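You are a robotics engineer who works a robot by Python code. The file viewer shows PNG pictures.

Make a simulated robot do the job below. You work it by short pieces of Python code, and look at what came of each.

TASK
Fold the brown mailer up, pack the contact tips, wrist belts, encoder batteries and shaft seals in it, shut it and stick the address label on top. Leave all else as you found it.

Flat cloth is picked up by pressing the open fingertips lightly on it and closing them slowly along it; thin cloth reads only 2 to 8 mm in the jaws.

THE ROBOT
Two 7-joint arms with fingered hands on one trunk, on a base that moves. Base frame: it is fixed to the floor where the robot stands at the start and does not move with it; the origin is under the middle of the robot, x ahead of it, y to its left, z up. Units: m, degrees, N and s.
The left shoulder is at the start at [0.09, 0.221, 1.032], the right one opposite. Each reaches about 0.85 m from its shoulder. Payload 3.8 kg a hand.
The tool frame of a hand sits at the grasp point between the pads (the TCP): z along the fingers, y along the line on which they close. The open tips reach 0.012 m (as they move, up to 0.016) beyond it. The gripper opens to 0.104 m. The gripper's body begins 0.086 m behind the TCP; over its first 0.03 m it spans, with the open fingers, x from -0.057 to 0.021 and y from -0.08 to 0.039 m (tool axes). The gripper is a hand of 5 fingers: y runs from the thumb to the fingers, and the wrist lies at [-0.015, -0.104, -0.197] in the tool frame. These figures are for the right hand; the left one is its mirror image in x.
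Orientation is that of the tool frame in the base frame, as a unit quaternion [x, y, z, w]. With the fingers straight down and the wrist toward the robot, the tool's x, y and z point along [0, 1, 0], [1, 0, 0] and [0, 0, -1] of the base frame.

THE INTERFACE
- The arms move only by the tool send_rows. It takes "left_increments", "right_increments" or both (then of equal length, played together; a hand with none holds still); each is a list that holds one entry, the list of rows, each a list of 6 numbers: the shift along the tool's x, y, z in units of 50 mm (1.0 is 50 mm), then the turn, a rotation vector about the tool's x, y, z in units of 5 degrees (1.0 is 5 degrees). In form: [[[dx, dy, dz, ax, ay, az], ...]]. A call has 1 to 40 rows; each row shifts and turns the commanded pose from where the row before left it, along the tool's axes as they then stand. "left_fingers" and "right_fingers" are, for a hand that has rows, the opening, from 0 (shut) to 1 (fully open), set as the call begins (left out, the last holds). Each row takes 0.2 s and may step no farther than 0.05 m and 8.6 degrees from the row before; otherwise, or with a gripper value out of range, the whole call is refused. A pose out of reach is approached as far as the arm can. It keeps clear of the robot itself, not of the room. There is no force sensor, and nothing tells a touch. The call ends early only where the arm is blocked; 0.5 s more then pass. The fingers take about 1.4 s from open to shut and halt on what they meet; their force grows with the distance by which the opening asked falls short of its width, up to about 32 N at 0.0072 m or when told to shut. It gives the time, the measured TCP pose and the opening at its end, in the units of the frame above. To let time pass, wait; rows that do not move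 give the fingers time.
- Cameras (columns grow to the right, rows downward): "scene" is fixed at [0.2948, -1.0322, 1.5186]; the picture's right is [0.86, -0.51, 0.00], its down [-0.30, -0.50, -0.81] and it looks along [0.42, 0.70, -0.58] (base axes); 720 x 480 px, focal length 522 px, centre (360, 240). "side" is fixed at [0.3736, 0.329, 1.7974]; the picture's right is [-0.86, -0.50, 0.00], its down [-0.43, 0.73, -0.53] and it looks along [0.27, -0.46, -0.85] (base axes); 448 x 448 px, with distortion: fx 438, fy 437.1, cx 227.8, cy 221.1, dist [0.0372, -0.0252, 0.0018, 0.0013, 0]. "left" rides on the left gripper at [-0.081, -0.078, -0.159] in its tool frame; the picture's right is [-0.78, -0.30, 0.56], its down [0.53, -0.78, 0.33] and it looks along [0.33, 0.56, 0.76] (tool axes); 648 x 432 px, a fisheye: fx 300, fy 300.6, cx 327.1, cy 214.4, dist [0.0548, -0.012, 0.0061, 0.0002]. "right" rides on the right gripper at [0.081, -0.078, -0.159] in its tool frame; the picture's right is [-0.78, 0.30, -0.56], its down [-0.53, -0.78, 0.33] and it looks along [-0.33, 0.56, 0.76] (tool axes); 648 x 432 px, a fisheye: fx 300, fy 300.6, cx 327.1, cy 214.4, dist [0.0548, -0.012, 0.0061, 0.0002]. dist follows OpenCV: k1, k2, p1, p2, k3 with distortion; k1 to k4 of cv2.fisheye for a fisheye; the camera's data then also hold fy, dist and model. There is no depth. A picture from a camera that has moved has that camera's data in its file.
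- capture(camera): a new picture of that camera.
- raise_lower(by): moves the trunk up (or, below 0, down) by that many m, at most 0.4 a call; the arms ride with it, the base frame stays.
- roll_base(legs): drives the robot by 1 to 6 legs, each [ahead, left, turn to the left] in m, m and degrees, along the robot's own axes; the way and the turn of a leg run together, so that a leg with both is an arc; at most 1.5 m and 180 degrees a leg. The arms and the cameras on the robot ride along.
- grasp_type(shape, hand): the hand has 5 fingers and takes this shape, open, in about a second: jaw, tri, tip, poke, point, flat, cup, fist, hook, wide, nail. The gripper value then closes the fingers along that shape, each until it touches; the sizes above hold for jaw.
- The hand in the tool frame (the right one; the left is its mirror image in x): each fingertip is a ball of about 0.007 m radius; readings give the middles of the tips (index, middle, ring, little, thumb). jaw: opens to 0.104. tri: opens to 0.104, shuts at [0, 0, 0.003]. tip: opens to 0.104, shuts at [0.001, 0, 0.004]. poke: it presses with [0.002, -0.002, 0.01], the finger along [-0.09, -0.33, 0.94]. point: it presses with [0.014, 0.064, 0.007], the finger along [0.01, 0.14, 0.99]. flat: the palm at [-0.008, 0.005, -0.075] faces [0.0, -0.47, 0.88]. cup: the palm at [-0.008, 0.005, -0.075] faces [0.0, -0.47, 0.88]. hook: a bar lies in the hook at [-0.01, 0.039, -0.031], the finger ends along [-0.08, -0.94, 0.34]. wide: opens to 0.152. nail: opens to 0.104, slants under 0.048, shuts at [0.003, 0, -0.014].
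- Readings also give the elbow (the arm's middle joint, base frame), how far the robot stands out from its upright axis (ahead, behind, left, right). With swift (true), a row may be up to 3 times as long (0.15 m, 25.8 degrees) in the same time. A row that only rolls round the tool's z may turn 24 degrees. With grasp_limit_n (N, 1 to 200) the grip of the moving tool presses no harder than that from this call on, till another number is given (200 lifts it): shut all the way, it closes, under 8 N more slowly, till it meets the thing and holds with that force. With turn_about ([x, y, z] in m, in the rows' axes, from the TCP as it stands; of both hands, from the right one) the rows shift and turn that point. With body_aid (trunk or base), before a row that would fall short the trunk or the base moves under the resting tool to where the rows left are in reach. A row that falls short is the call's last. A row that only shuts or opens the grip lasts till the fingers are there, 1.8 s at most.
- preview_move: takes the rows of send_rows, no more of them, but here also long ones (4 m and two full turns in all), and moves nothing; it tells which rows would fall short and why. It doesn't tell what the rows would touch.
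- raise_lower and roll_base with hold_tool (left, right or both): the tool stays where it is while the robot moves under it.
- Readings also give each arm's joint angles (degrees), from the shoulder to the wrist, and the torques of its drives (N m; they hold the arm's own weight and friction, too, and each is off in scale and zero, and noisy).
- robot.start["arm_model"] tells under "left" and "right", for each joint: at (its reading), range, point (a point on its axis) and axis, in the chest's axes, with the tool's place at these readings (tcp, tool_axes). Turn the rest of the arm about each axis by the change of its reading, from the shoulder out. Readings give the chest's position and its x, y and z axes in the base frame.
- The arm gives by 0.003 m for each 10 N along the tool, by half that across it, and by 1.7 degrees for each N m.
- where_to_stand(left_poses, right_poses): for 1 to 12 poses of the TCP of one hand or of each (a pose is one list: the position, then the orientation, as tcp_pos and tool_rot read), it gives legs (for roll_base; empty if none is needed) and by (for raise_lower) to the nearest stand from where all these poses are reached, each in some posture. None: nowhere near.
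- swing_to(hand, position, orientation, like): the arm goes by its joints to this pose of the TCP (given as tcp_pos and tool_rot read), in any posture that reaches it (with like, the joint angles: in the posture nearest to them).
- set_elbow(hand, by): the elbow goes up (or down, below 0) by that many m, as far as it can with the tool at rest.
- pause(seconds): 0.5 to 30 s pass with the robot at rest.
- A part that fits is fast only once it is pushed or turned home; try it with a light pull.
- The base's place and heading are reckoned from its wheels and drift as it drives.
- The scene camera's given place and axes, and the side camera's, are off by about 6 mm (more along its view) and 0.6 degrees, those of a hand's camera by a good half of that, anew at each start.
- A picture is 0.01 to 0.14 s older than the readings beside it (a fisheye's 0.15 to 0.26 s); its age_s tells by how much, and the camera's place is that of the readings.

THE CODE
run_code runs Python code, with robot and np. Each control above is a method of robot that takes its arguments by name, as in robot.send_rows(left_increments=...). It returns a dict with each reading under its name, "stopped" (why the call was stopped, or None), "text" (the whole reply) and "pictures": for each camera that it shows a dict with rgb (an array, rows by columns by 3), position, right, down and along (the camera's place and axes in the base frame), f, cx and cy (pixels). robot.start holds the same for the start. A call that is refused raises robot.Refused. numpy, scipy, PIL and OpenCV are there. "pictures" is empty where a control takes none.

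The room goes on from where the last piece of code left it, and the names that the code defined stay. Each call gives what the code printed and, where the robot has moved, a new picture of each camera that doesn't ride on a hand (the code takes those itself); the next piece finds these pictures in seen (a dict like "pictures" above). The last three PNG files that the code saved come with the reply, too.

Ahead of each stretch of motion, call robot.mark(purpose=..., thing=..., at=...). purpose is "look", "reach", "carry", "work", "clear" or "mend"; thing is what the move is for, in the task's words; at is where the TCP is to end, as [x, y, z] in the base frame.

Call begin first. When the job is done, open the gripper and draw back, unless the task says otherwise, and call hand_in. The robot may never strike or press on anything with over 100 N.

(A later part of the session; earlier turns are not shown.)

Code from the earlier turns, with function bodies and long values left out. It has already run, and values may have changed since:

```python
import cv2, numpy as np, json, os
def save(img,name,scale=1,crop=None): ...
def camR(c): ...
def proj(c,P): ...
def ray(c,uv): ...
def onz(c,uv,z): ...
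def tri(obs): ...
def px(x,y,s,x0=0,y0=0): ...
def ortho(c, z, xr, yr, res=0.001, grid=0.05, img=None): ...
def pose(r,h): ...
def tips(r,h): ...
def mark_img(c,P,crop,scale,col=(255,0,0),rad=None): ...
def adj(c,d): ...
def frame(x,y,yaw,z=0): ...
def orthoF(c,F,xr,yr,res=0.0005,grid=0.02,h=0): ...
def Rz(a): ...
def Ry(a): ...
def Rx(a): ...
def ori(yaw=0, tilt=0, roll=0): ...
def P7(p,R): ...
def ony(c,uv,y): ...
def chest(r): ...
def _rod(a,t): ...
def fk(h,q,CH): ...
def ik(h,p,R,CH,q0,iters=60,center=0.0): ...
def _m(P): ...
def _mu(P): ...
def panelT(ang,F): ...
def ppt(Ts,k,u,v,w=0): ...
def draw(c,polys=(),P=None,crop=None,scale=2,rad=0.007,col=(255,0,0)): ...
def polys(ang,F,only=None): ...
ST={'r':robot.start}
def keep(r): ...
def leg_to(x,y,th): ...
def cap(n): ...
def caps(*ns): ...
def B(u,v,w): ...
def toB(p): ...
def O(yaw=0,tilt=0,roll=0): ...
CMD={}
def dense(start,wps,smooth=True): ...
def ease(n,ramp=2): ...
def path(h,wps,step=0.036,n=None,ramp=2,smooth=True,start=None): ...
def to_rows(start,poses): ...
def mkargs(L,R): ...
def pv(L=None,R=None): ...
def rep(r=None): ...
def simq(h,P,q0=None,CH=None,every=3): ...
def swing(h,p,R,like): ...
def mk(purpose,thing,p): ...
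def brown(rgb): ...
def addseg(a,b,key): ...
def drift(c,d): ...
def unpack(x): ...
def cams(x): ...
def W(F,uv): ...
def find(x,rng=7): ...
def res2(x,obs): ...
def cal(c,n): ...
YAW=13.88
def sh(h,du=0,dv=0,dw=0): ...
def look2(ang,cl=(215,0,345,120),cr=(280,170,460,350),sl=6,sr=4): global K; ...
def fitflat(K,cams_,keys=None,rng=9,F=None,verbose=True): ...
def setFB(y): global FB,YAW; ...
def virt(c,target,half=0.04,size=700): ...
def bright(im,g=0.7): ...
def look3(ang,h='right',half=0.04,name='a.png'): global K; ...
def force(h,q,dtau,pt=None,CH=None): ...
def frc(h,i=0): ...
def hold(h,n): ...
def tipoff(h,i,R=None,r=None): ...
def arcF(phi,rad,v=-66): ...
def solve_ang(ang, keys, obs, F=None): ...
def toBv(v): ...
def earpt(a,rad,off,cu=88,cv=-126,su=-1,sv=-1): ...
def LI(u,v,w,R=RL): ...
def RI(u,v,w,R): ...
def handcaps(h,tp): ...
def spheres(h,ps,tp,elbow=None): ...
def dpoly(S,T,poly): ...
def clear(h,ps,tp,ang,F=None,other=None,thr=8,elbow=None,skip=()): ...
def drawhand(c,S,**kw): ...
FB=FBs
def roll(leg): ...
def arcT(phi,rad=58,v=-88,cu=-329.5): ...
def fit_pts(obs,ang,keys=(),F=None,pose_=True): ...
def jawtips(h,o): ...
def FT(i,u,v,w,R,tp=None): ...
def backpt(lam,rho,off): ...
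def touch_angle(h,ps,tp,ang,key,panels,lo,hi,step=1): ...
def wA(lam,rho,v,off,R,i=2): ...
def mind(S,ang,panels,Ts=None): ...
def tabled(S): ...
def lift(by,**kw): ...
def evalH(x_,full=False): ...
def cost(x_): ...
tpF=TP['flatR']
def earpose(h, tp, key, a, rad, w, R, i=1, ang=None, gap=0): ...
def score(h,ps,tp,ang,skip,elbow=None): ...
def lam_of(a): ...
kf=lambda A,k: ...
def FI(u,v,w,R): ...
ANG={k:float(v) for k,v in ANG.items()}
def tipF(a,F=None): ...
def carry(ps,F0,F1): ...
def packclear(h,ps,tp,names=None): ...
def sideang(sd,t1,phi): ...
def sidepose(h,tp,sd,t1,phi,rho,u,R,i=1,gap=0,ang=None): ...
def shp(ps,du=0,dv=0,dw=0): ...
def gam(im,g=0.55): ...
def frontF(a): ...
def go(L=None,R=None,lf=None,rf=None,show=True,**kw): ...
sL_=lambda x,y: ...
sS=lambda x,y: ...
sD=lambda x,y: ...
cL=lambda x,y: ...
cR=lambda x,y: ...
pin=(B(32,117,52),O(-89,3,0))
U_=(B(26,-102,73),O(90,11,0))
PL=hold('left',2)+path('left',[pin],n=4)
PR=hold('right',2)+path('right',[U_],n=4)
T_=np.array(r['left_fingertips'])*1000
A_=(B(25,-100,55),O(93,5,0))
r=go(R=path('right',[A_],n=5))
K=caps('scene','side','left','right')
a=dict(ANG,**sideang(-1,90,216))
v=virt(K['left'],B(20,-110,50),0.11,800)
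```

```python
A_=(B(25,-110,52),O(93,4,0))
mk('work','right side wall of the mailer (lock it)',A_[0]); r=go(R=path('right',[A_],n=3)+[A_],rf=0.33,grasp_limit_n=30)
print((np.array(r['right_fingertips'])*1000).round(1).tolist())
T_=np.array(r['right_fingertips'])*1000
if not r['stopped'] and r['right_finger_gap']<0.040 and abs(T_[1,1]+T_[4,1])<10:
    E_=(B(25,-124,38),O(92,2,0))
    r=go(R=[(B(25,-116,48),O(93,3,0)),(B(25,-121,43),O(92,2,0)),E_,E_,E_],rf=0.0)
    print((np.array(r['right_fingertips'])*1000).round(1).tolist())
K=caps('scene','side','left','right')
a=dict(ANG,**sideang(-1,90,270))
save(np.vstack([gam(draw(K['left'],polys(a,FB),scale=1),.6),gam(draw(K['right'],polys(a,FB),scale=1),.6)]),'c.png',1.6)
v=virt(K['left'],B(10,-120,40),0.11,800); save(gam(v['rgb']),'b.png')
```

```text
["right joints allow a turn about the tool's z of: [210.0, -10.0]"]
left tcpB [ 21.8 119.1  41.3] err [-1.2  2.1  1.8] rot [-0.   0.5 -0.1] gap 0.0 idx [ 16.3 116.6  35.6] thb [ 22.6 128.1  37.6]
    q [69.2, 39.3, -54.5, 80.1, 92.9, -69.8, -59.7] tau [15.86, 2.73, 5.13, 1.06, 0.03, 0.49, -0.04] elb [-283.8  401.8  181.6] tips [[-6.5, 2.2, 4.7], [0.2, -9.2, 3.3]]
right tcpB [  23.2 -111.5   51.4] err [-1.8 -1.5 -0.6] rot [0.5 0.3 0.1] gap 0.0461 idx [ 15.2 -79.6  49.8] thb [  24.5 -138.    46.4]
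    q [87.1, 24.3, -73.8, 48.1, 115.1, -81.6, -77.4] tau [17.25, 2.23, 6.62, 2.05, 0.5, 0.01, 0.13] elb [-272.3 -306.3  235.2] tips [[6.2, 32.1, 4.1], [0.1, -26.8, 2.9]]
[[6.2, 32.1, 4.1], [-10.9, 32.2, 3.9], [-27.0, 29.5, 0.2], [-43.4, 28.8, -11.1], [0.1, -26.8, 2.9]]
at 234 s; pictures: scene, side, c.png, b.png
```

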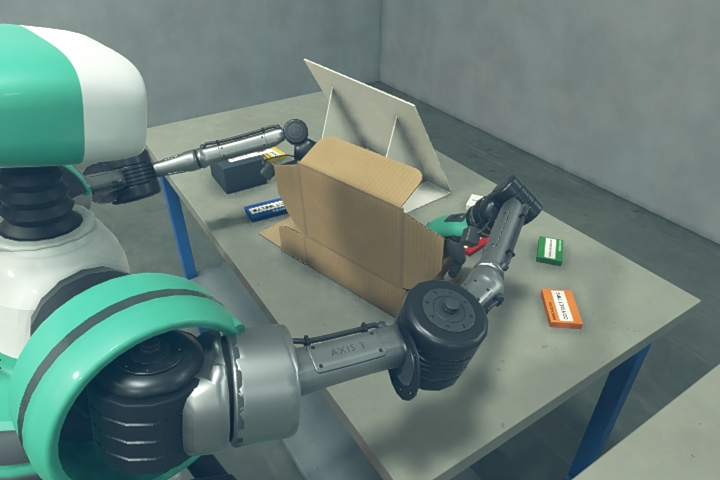

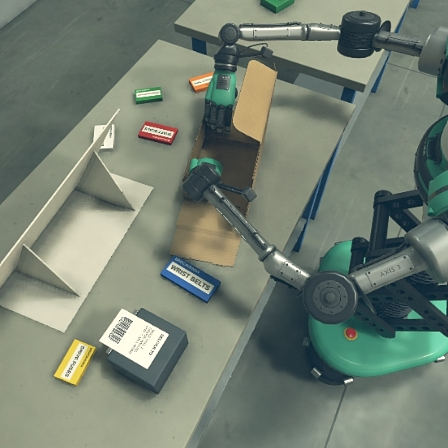

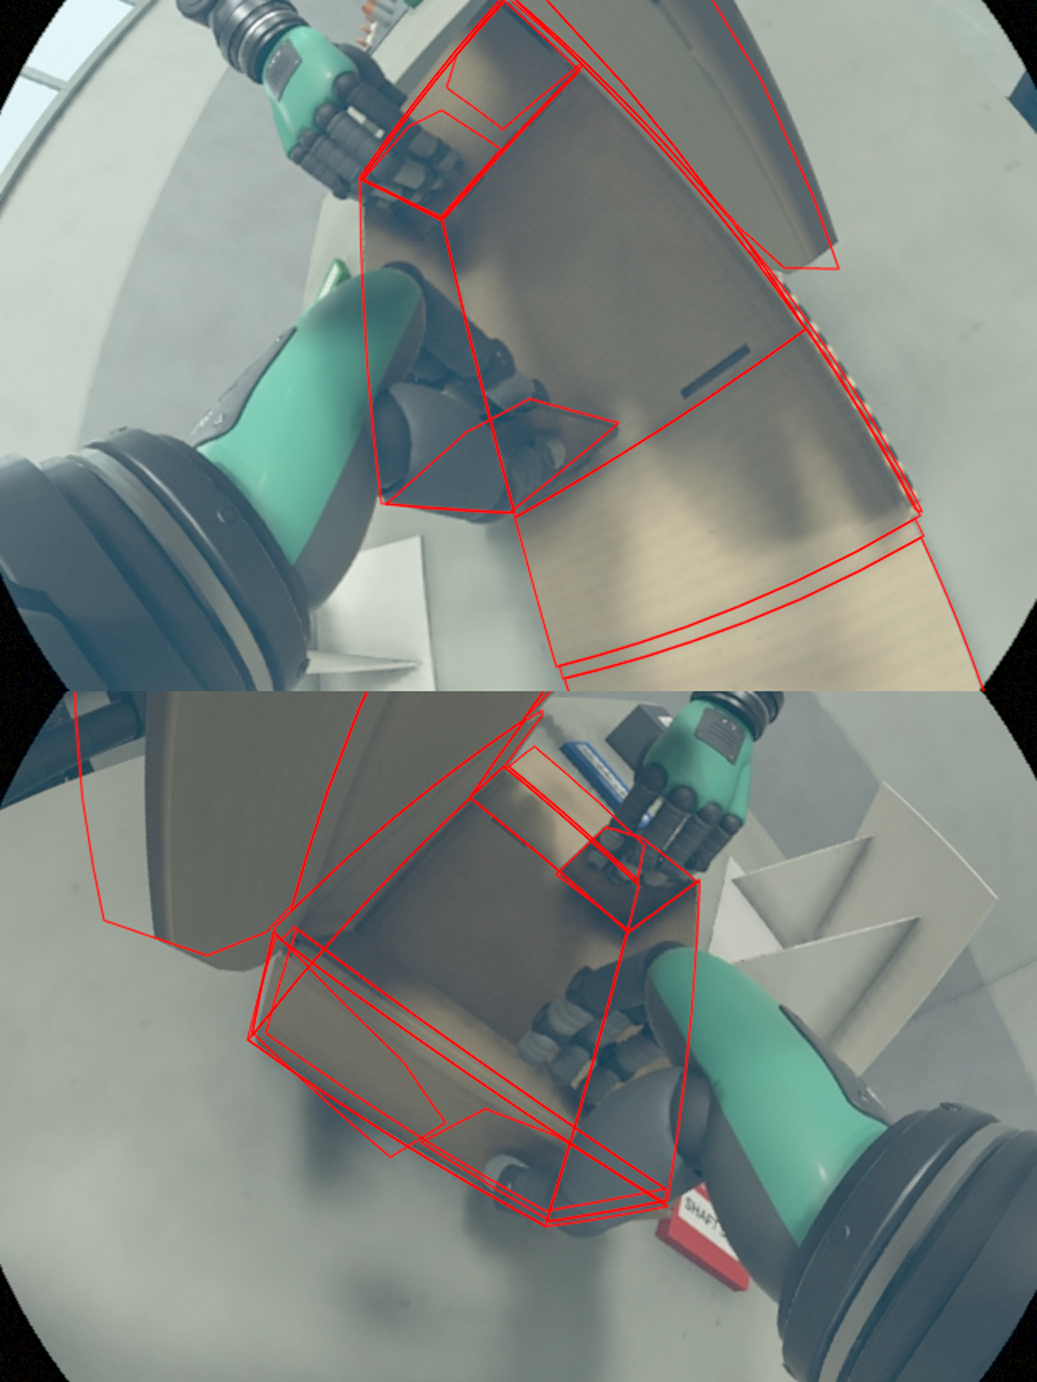

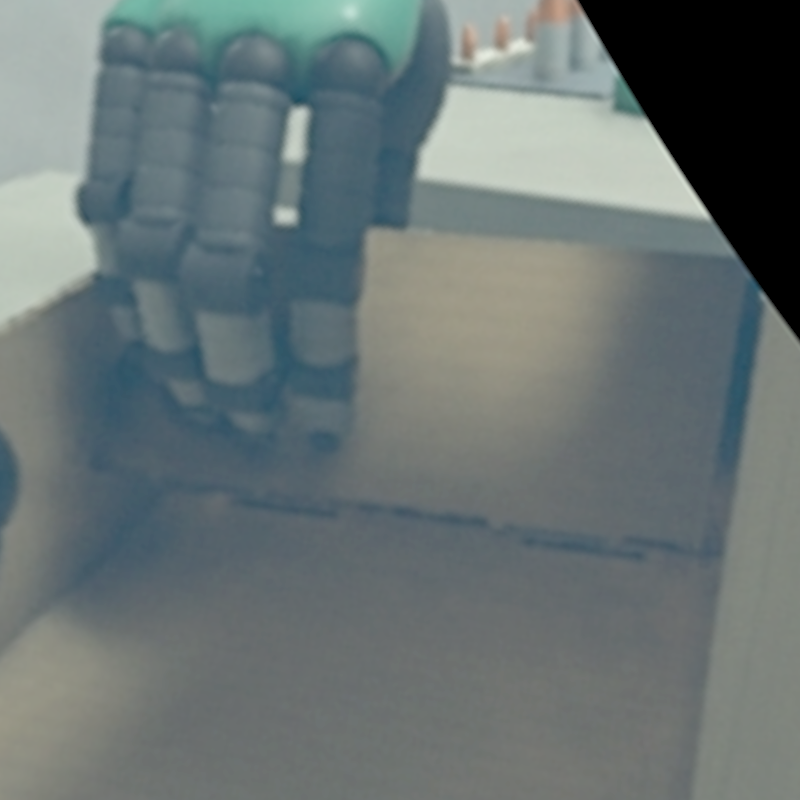

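```python
mk('work','right side wall of the mailer (lock it)',B(25,-124,36))
for v_,w_ in ((-116,45),):
    A_=(B(25,v_,w_),O(93,3,0))
    r=go(R=path('right',[A_],n=3),rf=0.0,grasp_limit_n=200)
    print(r['clock'],(np.array(r['right_fingertips'])*1000).round(1).tolist())
K=caps('scene','side','left','right')
save(np.vstack([gam(draw(K['left'],polys(a,FB),scale=1),.6),gam(draw(K['right'],polys(a,FB),scale=1),.6)]),'c.png',1.6)
v=virt(K['left'],B(10,-120,40),0.11,800); save(gam(v['rgb']),'b.png')
```

```text
["right joints allow a turn about the tool's z of: [210.0, -10.0]"]
left tcpB [ 21.9 119.1  41.1] err [-1.1  2.1  1.6] rot [-0.2  0.5  0. ] gap 0.0 idx [ 16.4 116.5  35.4] thb [ 22.6 128.1  37.4]
    q [69.2, 39.3, -54.5, 80.1, 92.8, -69.8, -59.6] tau [16.24, 2.74, 5.2, 1.76, 0.26, 0.54, 0.02] elb [-283.8  401.8  181.6] tips [[-6.5, 2.2, 4.7], [0.2, -9.2, 3.3]]
right tcpB [  25.  -116.9   45.2] err [-0.  -0.9  0.2] rot [ 0.4 -0.  -0. ] gap 0.028 idx [ 17.4 -96.6  42.6] thb [  24.6 -130.1   43.7]
    q [86.8, 24.4, -74.1, 47.8, 114.2, -81.4, -77.9] tau [16.07, -0.76, 6.77, 2.92, 1.03, 0.19, 0.08] elb [-279.2 -306.1  238.2] tips [[6.5, 20.5, 3.8], [1.1, -13.2, 0.7]]
234.9 [[6.5, 20.5, 3.8], [-11.2, 20.5, 3.6], [-27.5, 22.5, -1.0], [-42.0, 21.4, -10.9], [1.1, -13.2, 0.7]]
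at 236 s; pictures: scene, side, c.png, b.png
```

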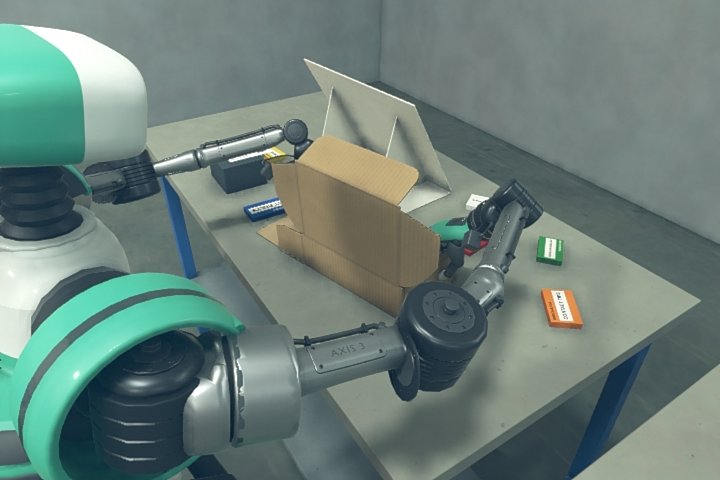

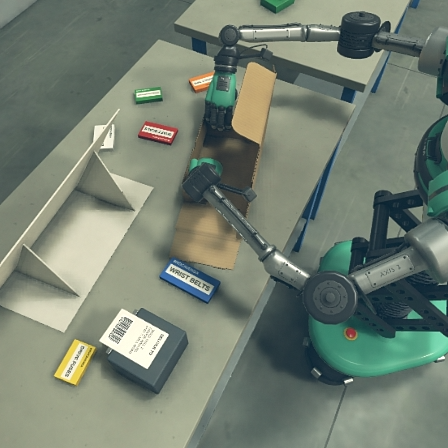

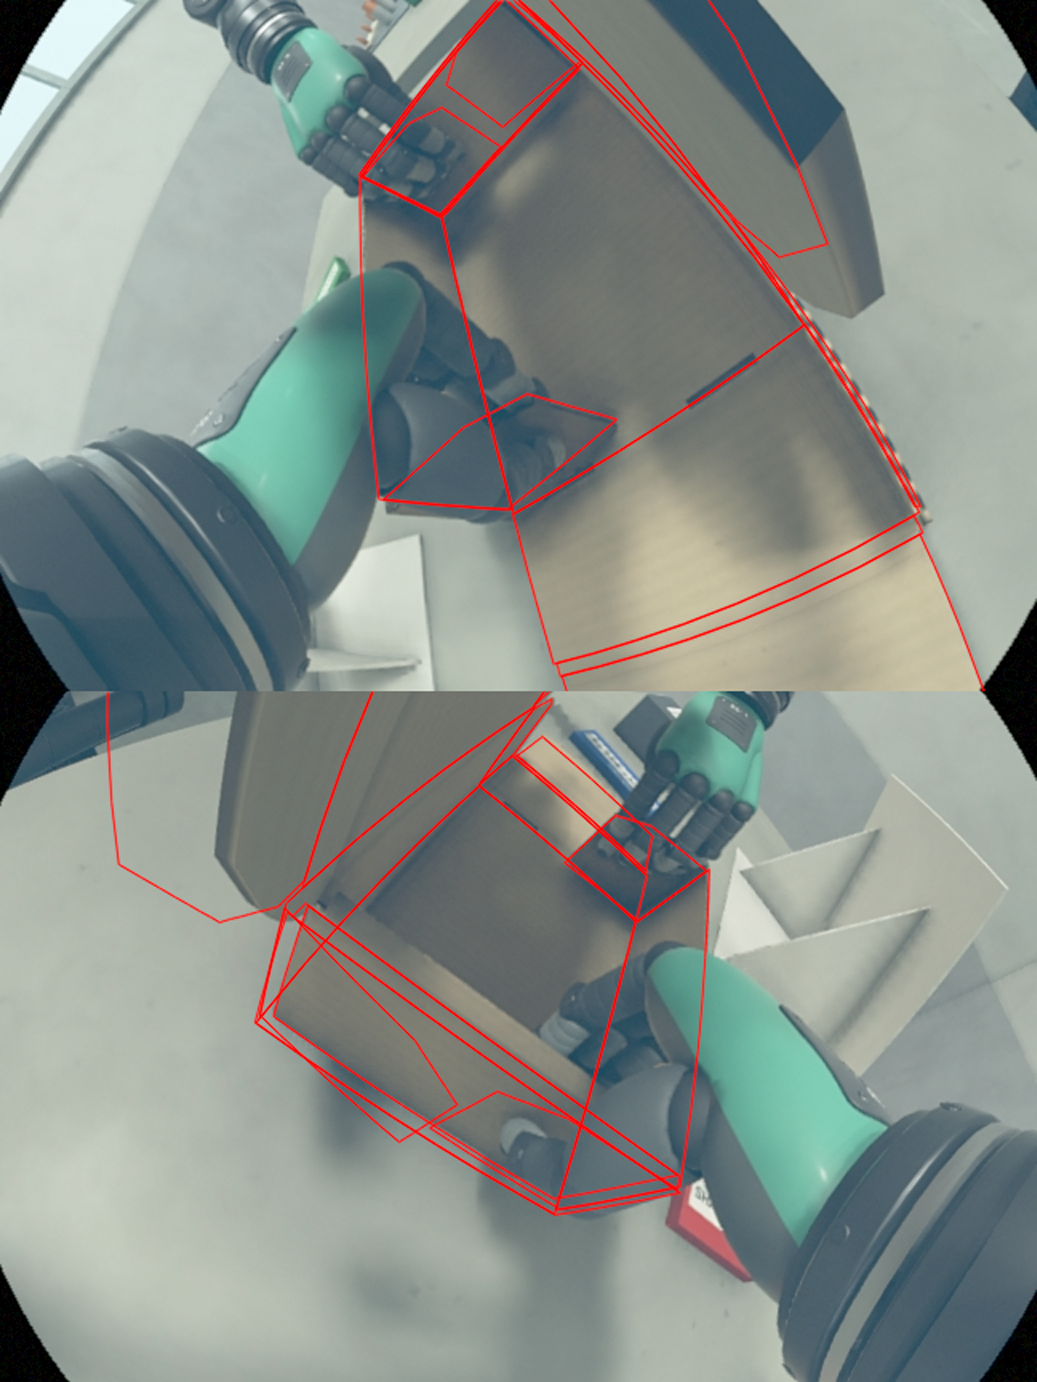

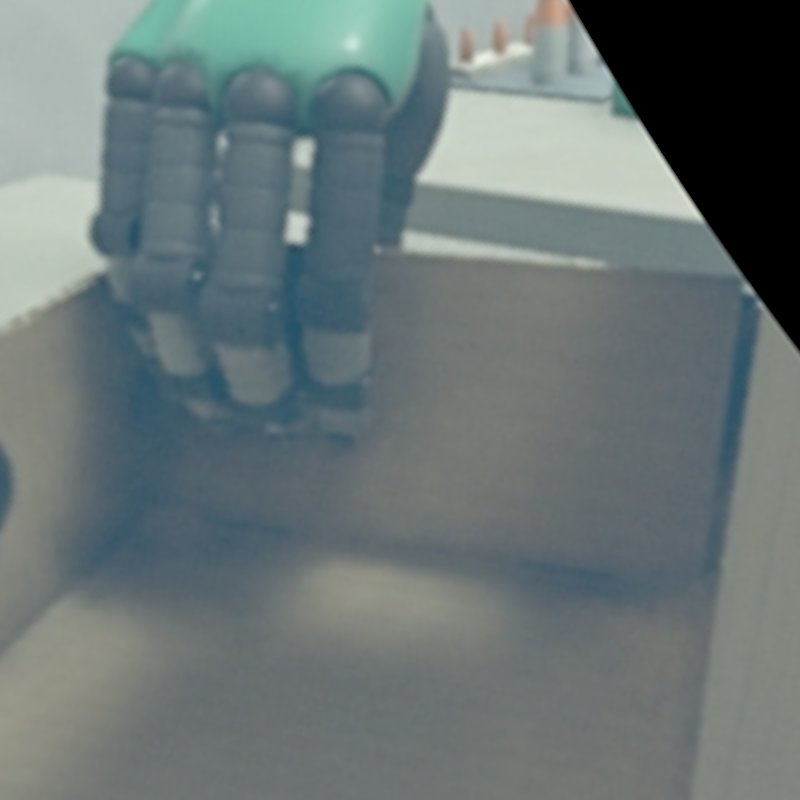

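```python
r=keep(robot.pause(seconds=0.5)); rep(r); print((np.array(r['right_fingertips'])*1000).round(1).tolist())
K=caps('scene','side','left','right')
v=virt(K['left'],B(0,-112,30),0.10,900); save(gam(v['rgb'],.45),'a.png')
v=virt(K['right'],B(-40,-115,60),0.09,900); save(gam(v['rgb'],.5),'b.png')
save(gam(draw(K['side'],polys(a,FB),crop=(130,50,300,310),scale=4),.8),'c.png')
```

```text
left tcpB [ 22.2 119.1  42. ] err [-0.8  2.1  2.5] rot [-0.2  0.5  0.1] gap 0.0 idx [ 18.9 115.6  37.6] thb [ 22.2 128.2  40.2]
    q [69.2, 39.4, -54.5, 80.2, 92.8, -69.7, -59.6] tau [16.61, 1.8, 4.96, 2.42, 0.45, 0.44, -0.1] elb [-280.   401.5  180.3] tips [[-4.2, 3.2, 3.9], [-0.2, -9.2, 1.3]]
right tcpB [  24.8 -117.8   44.4] err [-0.2 -1.8 -0.6] rot [ 0.5 -0.   0.2] gap 0.0128 idx [  17.7 -103.6   41.4] thb [  25.3 -124.5   43.3]
    q [86.8, 24.2, -74.1, 47.6, 114.2, -81.5, -78.1] tau [18.01, -0.26, 7.3, 2.52, 1.09, 0.31, 0.11] elb [-279.2 -306.1  238.2] tips [[6.3, 14.4, 3.9], [-0.1, -6.8, 0.7]]
[[6.3, 14.4, 3.9], [-11.4, 14.6, 2.7], [-26.5, 14.1, -0.9], [-43.3, 12.7, -12.5], [-0.1, -6.8, 0.7]]
at 237 s; pictures: scene, side, a.png, b.png, c.png
```

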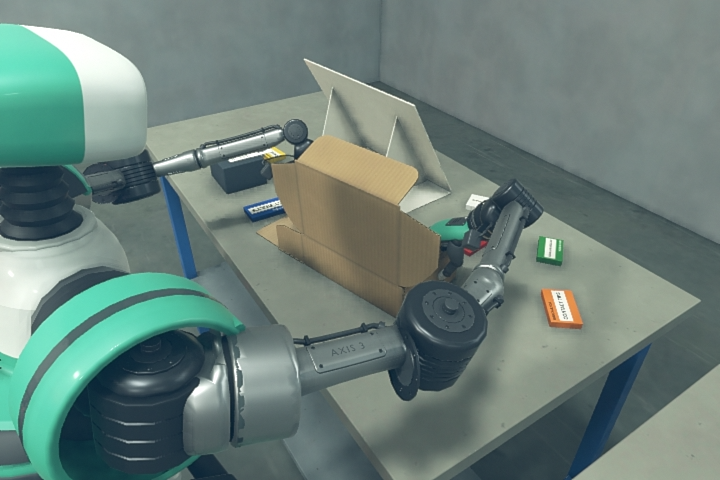

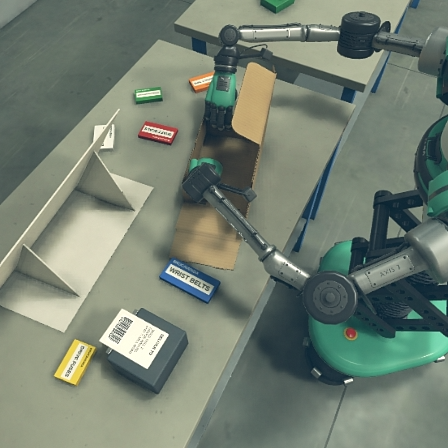

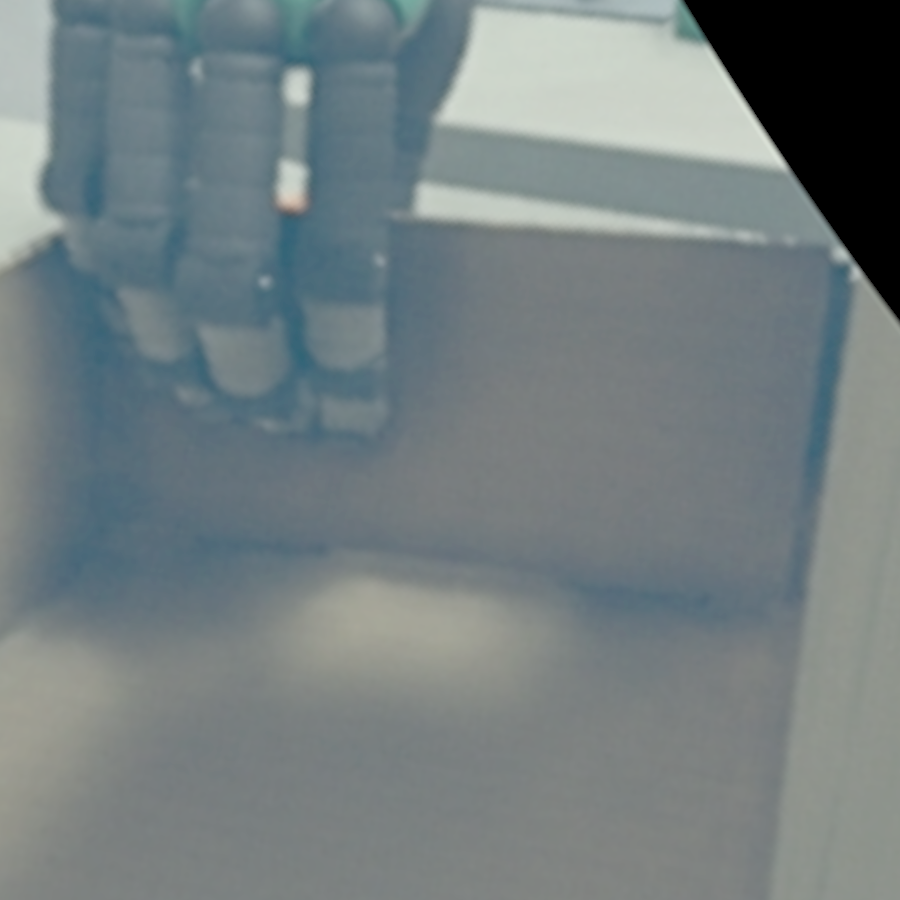

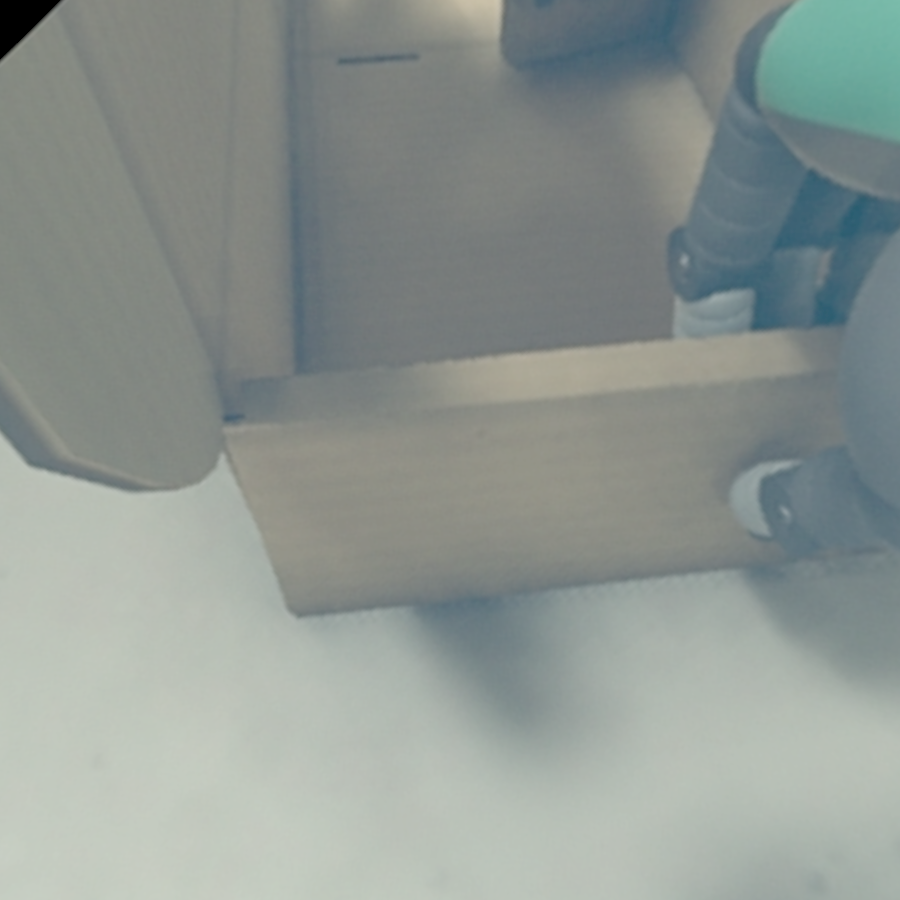

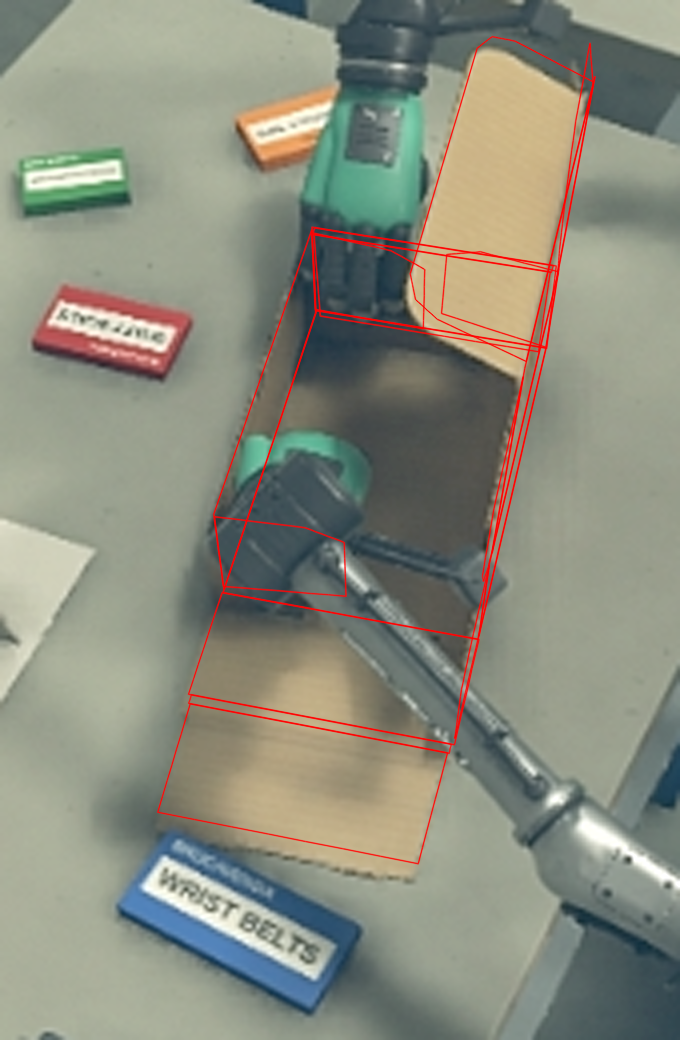

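```python
sD=lambda x,y:px(x,y,4,130,50)
save(gam(cv2.resize(K['scene']['rgb'][130:340,240:500],None,fx=4,fy=4,interpolation=cv2.INTER_CUBIC),.8),'a.png')
save(np.vstack([gam(K['left']['rgb'],.6),gam(K['right']['rgb'],.6)]),'b.png',1.6)
CH=chest(ST['r'])
for h in CMD:
    pts=fk(h,ST['r'][h+'_joint angles'],CH)[2]; print(h,[toB(p).round().tolist() for p in pts])
```

```text
left [[-516.0, 181.0, 284.0], [-511.0, 250.0, 284.0], [-448.0, 302.0, 252.0], [-281.0, 401.0, 183.0], [-179.0, 362.0, 191.0], [-1.0, 235.0, 233.0], [7.0, 199.0, 192.0]]
right [[-537.0, -122.0, 284.0], [-542.0, -191.0, 284.0], [-467.0, -232.0, 269.0], [-275.0, -304.0, 238.0], [-167.0, -299.0, 232.0], [46.0, -231.0, 236.0], [44.0, -196.0, 194.0]]
at 237 s; pictures: a.png, b.png
```

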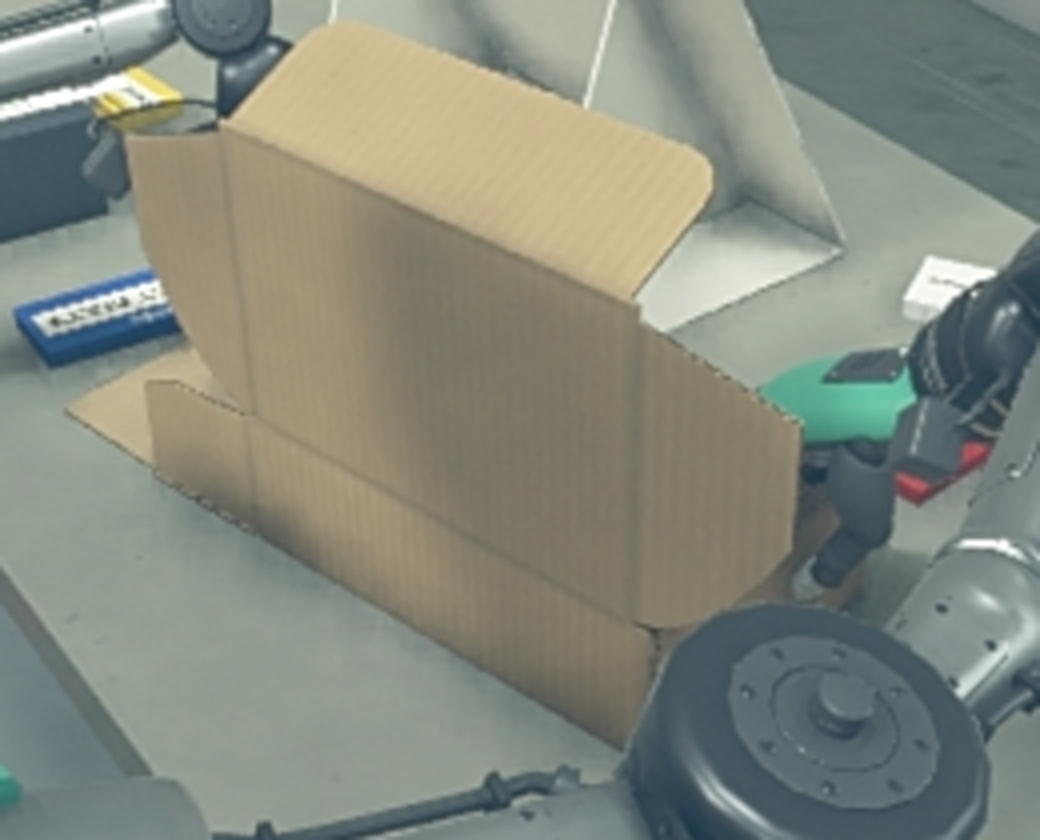

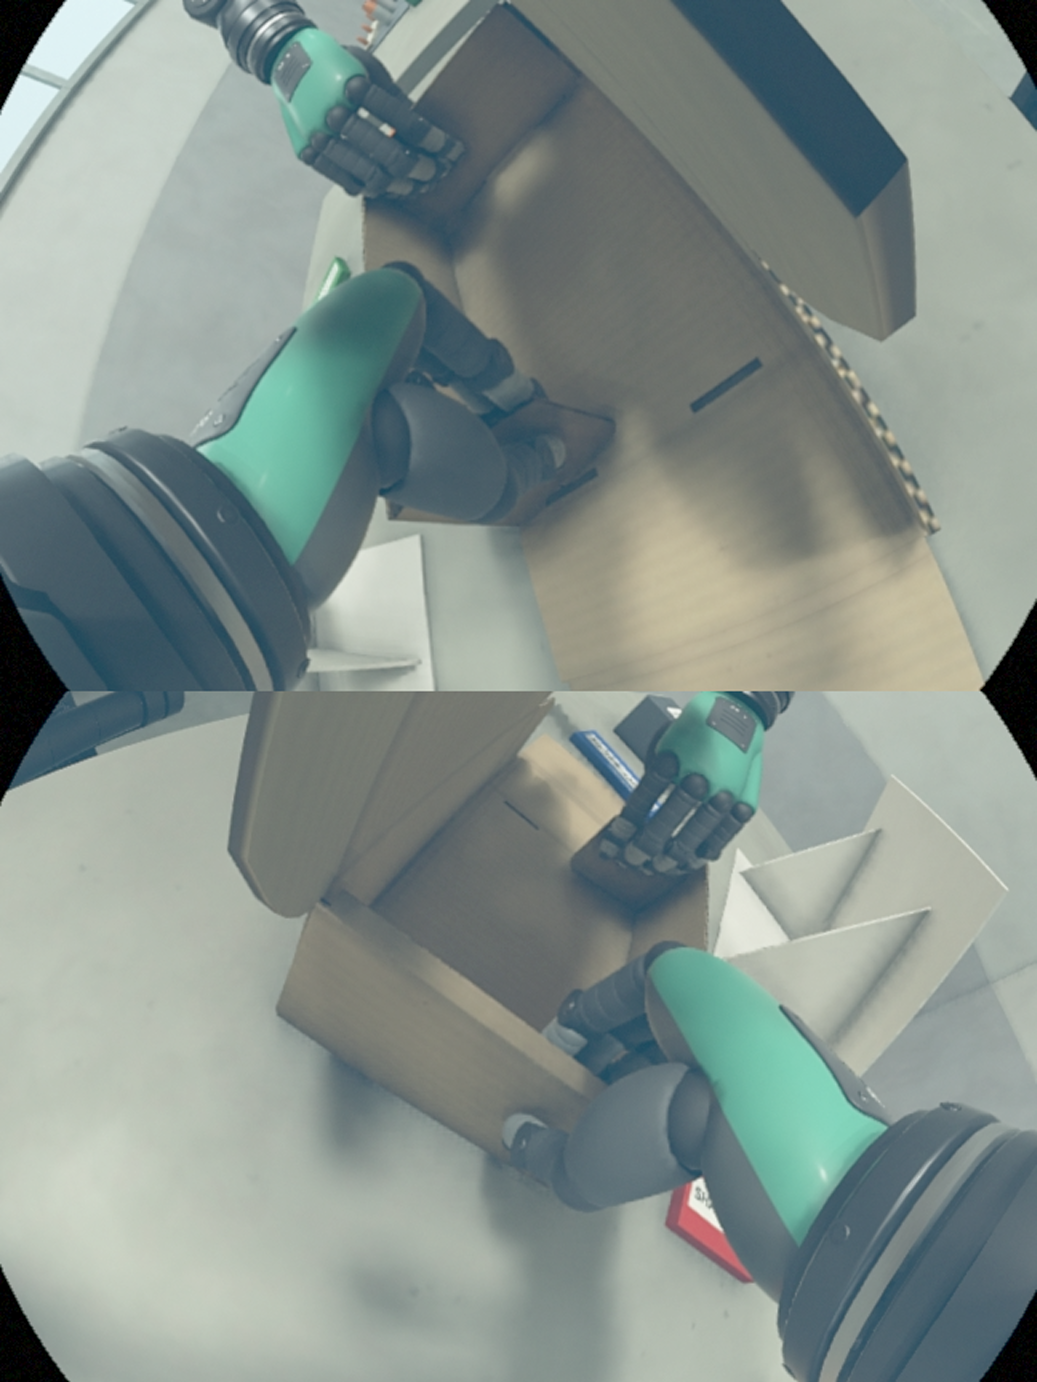

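```python
ANG.update(sideang(-1,90,270)); ANG.update(eFR=90,eBR=90)
obs=[(K['side'],'iL',80,293,sD(158,830)),(K['side'],'iL',-80,293,sD(415,880)),(K['side'],'lid',-329.5,118,sD(519,377)),(K['side'],'lid',-329.5,-118,sD(586,91)),
(K['scene'],'iL',-80,293,sS(65,410)),(K['scene'],'lid',-329.5,-118,sS(638,304)),(K['scene'],'back',-164.5,-126,sS(655,629)),(K['scene'],'wR',-298,-188,sS(801,424)),(K['scene'],'wL',-298,188,sS(127,136)),
(K['right'],'sR',-85,-128.5,cR(278,1010)),(K['right'],'sR',-85,-208.5,cR(312,910)),(K['left'],'base',84.5,128.5,cL(520,530)),(K['left'],'front',164.5,126,cL(389,520)),(K['left'],'eFL',88,206,cL(613,421))]
y,s=fit_pts(obs,ANG,keys=('back','lid','wR','wL','front','eFL')); print(toB(np.r_[y[:2],.862]))
setFB(y); ANG.update({k:float(v) for k,v in s.items()}); rep()
tpFL=tpF*[-1,1,1]
def test_shift(du,dv,dyaw):
    global FB,YAW
    F0,Y0=FB.copy(),YAW; p_=B(du,dv,0); setFB([p_[0],p_[1],Y0+dyaw]); print('--- shift',du,dv,dyaw)
    try:
        an=dict(ANG,eFL=88); qL=ST['r']['left_joint angles']; qR=ST['r']['right_joint angles']
        for nm,ps in (('pinch',(B(26,-128,45),O(93,3,0))),('press',(B(36,-112,10),O(96,1,-3)))):
            q_,ep,er,pts=ik('right',*ps,CH,qR,center=0.03); print(nm,np.round(q_),round(ep*1000,1),clear('right',ps,jawtips('right',1),an,thr=25,elbow=pts[3],skip=('base','front','sR','rR','iR','eFR')))
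        for a,psi,tl,rl,rad,w in [(60,80,-9,-10,47,24),(0,50,-10,0,45,24),(124,112,-8,-20,45,34)]:
            ps,nm=earpose('left',tpFL,'eBL',a,rad,w,O(-psi,tl,-rl),ang=an,gap=15 if a==0 else 0)
            q_,ep,er,pts=ik('left',*ps,CH,qL,center=0.03); print('ear',a,np.round(q_),round(ep*1000,1),toB(pts[3]).round())
        for ps in (FT(1,44,316,7.5,O(-78,0,0),tpFL),FT(1,46,258,7.5,O(-85,4,0),tpFL),(B(25,131,106),O(-88,44,0)),(B(25,124,40),O(-93,3,0))):
            q_,ep,er,pts=ik('left',*ps,CH,qL,center=0.03); print('side',np.round(q_),round(ep*1000,1))
    finally: FB=F0; YAW=Y0
for a_ in ((0,-70,0),(0,-90,-4),(15,-100,-4)): test_shift(*a_)
```

```text
[  0.7508  -0.3291  18.2752  87.8672  -1.8198   7.4591  -0.6277  94.2379 106.4245] [-0.8 -0.6  0.6 -0.9  1.5  0.8  0.9 -1.6 -0.5  0.5  2.6  1.1  1.4  1.8  2.5  2.2 -0.1 -0.2 -1.9  2.   2.8 -4.4 -1.9  2.4 -1.  -0.7  0.9 -0.8]
[2.8 9.5 0. ]
left tcpB [ 21.1 109.3  42. ] err [-0.8  2.1  2.5] rot [-0.2  0.5  0.1] gap 0.0 idx [ 17.7 105.8  37.6] thb [ 21.2 118.4  40.2]
    q [69.2, 39.4, -54.5, 80.2, 92.8, -69.7, -59.6] tau [16.61, 1.8, 4.96, 2.42, 0.45, 0.44, -0.1] elb [-276.8  396.3  180.3] tips [[-4.2, 3.2, 3.9], [-0.2, -9.2, 1.3]]
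right tcpB [  20.1 -127.6   44.4] err [-0.2 -1.8 -0.6] rot [ 0.5 -0.   0.2] gap 0.0128 idx [  13.2 -113.3   41.4] thb [  20.4 -134.4   43.3]
    q [86.8, 24.2, -74.1, 47.6, 114.2, -81.5, -78.1] tau [18.01, -0.26, 7.3, 2.52, 1.09, 0.31, 0.11] elb [-286.8 -311.3  238.2] tips [[6.3, 14.4, 3.9], [-0.1, -6.8, 0.7]]
--- shift 0 -70 0
pinch [ 88.  24. -71.  35. 113. -89. -89.] 0.0 
press [ 86.  20. -72.  32. 111. -86. -94.] 0.0 wR:cam20,fore1 table:thb0
ear 60 [ 62.  62. -57. 111.  83. -67. -36.] 0.0 [-353.  553.  205.]
ear 0 [ 56.  76. -57. 137.  71. -65.  14.] 0.0 [-408.  589.  234.]
ear 124 [ 67.  47. -56.  91.  91. -73. -78.] 0.0 [-299.  496.  185.]
side [ 64.  54. -49.  62. 103. -80. -76.] 0.0
side [ 66.  46. -50.  55. 104. -82. -81.] 0.0
side [ 58.  30. -34.  65. 122. -71. -76.] 0.0
side [ 76.  25. -58.  61.  96. -78. -61.] 0.0
--- shift 0 -90 -4
pinch [ 86.  31. -71.  44. 113. -86. -84.] 0.0 
press [ 84.  27. -72.  41. 111. -83. -89.] 0.0 wR:cam20,fore14 table:thb0
ear 60 [ 64.  57. -58. 105.  84. -69. -41.] 0.0 [-371.  531.  198.]
ear 0 [ 57.  72. -57. 133.  73. -66.   8.] 0.0 [-433.  571.  223.]
ear 124 [ 70.  41. -57.  84.  92. -75. -83.] 0.0 [-315.  472.  185.]
side [ 71.  45. -52.  49. 100. -84. -82.] 0.0
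side [ 73.  36. -53.  40. 102. -86. -88.] 0.0
side [ 64.  24. -36.  55. 121. -76. -79.] 0.0
side [ 79.  18. -58.  51.  96. -80. -67.] 0.0
--- shift 15 -100 -4
pinch [ 88.  25. -71.  30. 112. -90. -90.] 0.0 
press [ 87.  20. -71.  24. 110. -87. -97.] 0.0 wR:cam20,fore-4 table:thb0
ear 60 [ 66.  54. -59. 101.  83. -70. -41.] 0.0 [-372.  528.  195.]
ear 0 [ 59.  68. -58. 130.  73. -68.   8.] 0.0 [-432.  571.  214.]
ear 124 [ 71.  38. -58.  79.  91. -75. -84.] 0.0 [-319.  466.  187.]
side [ 74.  40. -53.  42.  99. -84. -84.] 0.0
side [ 77.  30. -53.  30. 100. -87. -92.] 0.0
side [ 68.  20. -37.  47. 120. -78. -82.] 0.0
side [ 82.  13. -58.  41.  96. -81. -71.] 0.0
at 237 s; pictures: none, as the robot has not moved
```

```python
def shF(du,dv,dyaw,F=None):
    F=FB if F is None else F; return F@frame(du/1000,dv/1000,dyaw)
def earF(F,da):
    h=np.array([.0845,.126,0]); R=Rz(da); M=np.eye(4); M[:3,:3]=R; M[:3,3]=h-R@h; return F@M
F0=FB.copy(); L0=CMD['left']; R0=CMD['right']
ts=ease(7,2)
PR=[carry(R0,F0,shF(-2*t,-36*t,-2*t)) for t in ts]; PL=[carry(L0,F0,earF(shF(-2*t,-36*t,-2*t),-28*t)) for t in ts]
F1=shF(-2,-36,-2); F2=shF(-4,-86,-5.3)
qL=ST['r']['left_joint angles']
q_,ep,er,pts=ik('left',*PL[-1],CH,qL,center=0.03); print(np.round(q_),ep,clear('left',PL[-1],jawtips('left',0.03),dict(ANG,eFL=78,front=90),F=F1,thr=20,elbow=pts[3]))
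y2=[F2[0,3],F2[1,3],YAW-5.3]
FBs,Ys=FB.copy(),YAW; setFB(y2)
out=(B(5,335,95),O(-85,-4,0)); up=(PL[-1][0]+F1[:3,:3]@np.array([-0.012,0.008,0.062]),PL[-1][1])
PL2=[PL[-1]]*2+path('left',[up,out],start=PL[-1],step=0.03)
FB,YAW=FBs,Ys
n=len(PL2); t2=np.r_[np.zeros(n-6),ease(6,2)]
Fs=[shF(-2-2*t,-36-50*t,-2-3.3*t) for t in t2]; PR2=[carry(R0,F0,F) for F in Fs]
for ps,F in zip(PL2,Fs): print(toB(ps[0]),clear('left',ps,jawtips('left',0.4),dict(ANG,eFL=88,front=88),F=F,thr=14))
r=pv(PL+PL2,PR+PR2)
```

```text
[ 77.  27. -57.  56. 102. -89. -95.] 6.603807796677506e-08 eFL:idxP19,idxD0,midD5,rngD10,litD14,thb-2
[ 23.2 102.   39.5] eFL:idxD5,midD13
[ 23.2 102.   39.5] eFL:idxD5,midD13
[ 21.  102.8  52.3] eFL:idxD5,midD12
[ 17.  105.2  77.7] eFL:idxD8,midD11
[ 12.1 109.6 101. ] 
[  9.2 117.1 101.5] 
[  9.  131.7 101.3] 
[ 11.3 152.8 100.8] 
[ 16.  179.6  99.7] 
[ 22.9 211.3  97.8] 
[ 28.7 234.7  96.1] 
[ 31.9 247.1  95. ] 
every row is in reach
at 237 s; pictures: scene, side
```

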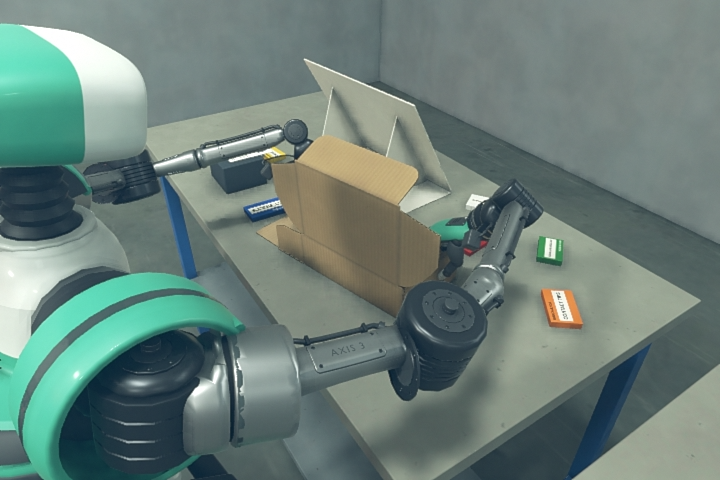

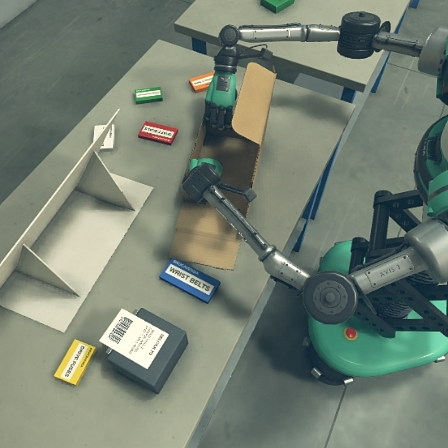

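```python
mk('mend','left front ear of the mailer (set it square)',PL[-1][0]); r=go(PL,PR)
if not r['stopped']:
    mk('clear','left front ear of the mailer',PL2[-1][0]); r=go(PL2,PR2,lf=0.5)
    setFB(y2); ANG.update(eFL=88,front=87)
K=caps('scene','side','left','right')
save(gam(draw(K['side'],polys(ANG,FB),crop=(130,30,300,290),scale=4),.8),'a.png')
save(gam(draw(K['scene'],polys(ANG,FB),crop=(260,140,520,370),scale=4),.8),'b.png')
save(np.vstack([gam(draw(K['left'],polys(ANG,FB),scale=1),.7),gam(draw(K['right'],polys(ANG,FB),scale=1),.7)]),'c.png',1.6)
```

```text
["left joints allow a turn about the tool's z of: [70.0, -250.0]", "right joints allow a turn about the tool's z of: [210.0, -20.0]"]
left tcpB [ 21.  102.3  40.4] err [-2.2  0.3  0.9] rot [-0.3  0.1  0.3] gap 0.0 idx [ 16.3 101.   36. ] thb [ 25.6 110.1  38.5]
    q [75.8, 27.1, -54.4, 57.2, 100.7, -90.1, -93.8] tau [18.32, 1.25, 3.87, 1.84, 0.6, 0.1, -0.03] elb [-244.5  337.2  199. ] tips [[-4.2, 3.2, 3.9], [-0.2, -9.2, 1.3]]
right tcpB [  14. -164.   45.] err [ 0.1 -1.5  0. ] rot [0.2 0.2 0.3] gap 0.012 idx [   7.5 -151.9   42.8] thb [  12.3 -171.1   43.5]
    q [85.8, 29.3, -72.8, 50.7, 113.8, -82.2, -77.9] tau [18.14, 0.72, 7.88, 2.34, 0.96, 0.28, 0.13] elb [-293.8 -333.6  233.8] tips [[6.4, 12.0, 2.9], [1.7, -7.2, 1.1]]
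["left joints allow a turn about the tool's z of: [40.0, -230.0]", "right joints allow a turn about the tool's z of: [220.0, -20.0]"]
left tcpB [ 32.5 249.4  97.2] err [0.6 2.3 2.2] rot [-0.5  0.4  0.2] gap 0.0518 idx [ 26.5 217.4  91.8] thb [ 31.6 284.1  95.7]
    q [80.9, 42.0, -54.2, 60.3, 98.6, -93.0, -68.8] tau [18.02, 2.21, 3.99, 1.99, 0.3, 0.21, -0.02] elb [-271.1  405.1  231.5] tips [[-5.9, 32.3, 3.4], [-0.9, -34.6, 3.6]]
right tcpB [   4.6 -214.1   45. ] err [-0. -1.  0.] rot [0.4 0.2 0.1] gap 0.0114 idx [   3.9 -202.7   42.3] thb [   6.6 -220.9   43.4]
    q [83.9, 35.9, -70.7, 53.3, 113.7, -83.0, -78.3] tau [17.29, 2.12, 7.86, 2.8, 0.96, 0.2, 0.17] elb [-313.8 -364.6  236. ] tips [[1.3, 11.2, 3.4], [-2.4, -6.7, 1.2]]
at 243 s; pictures: scene, side, a.png, b.png, c.png
```

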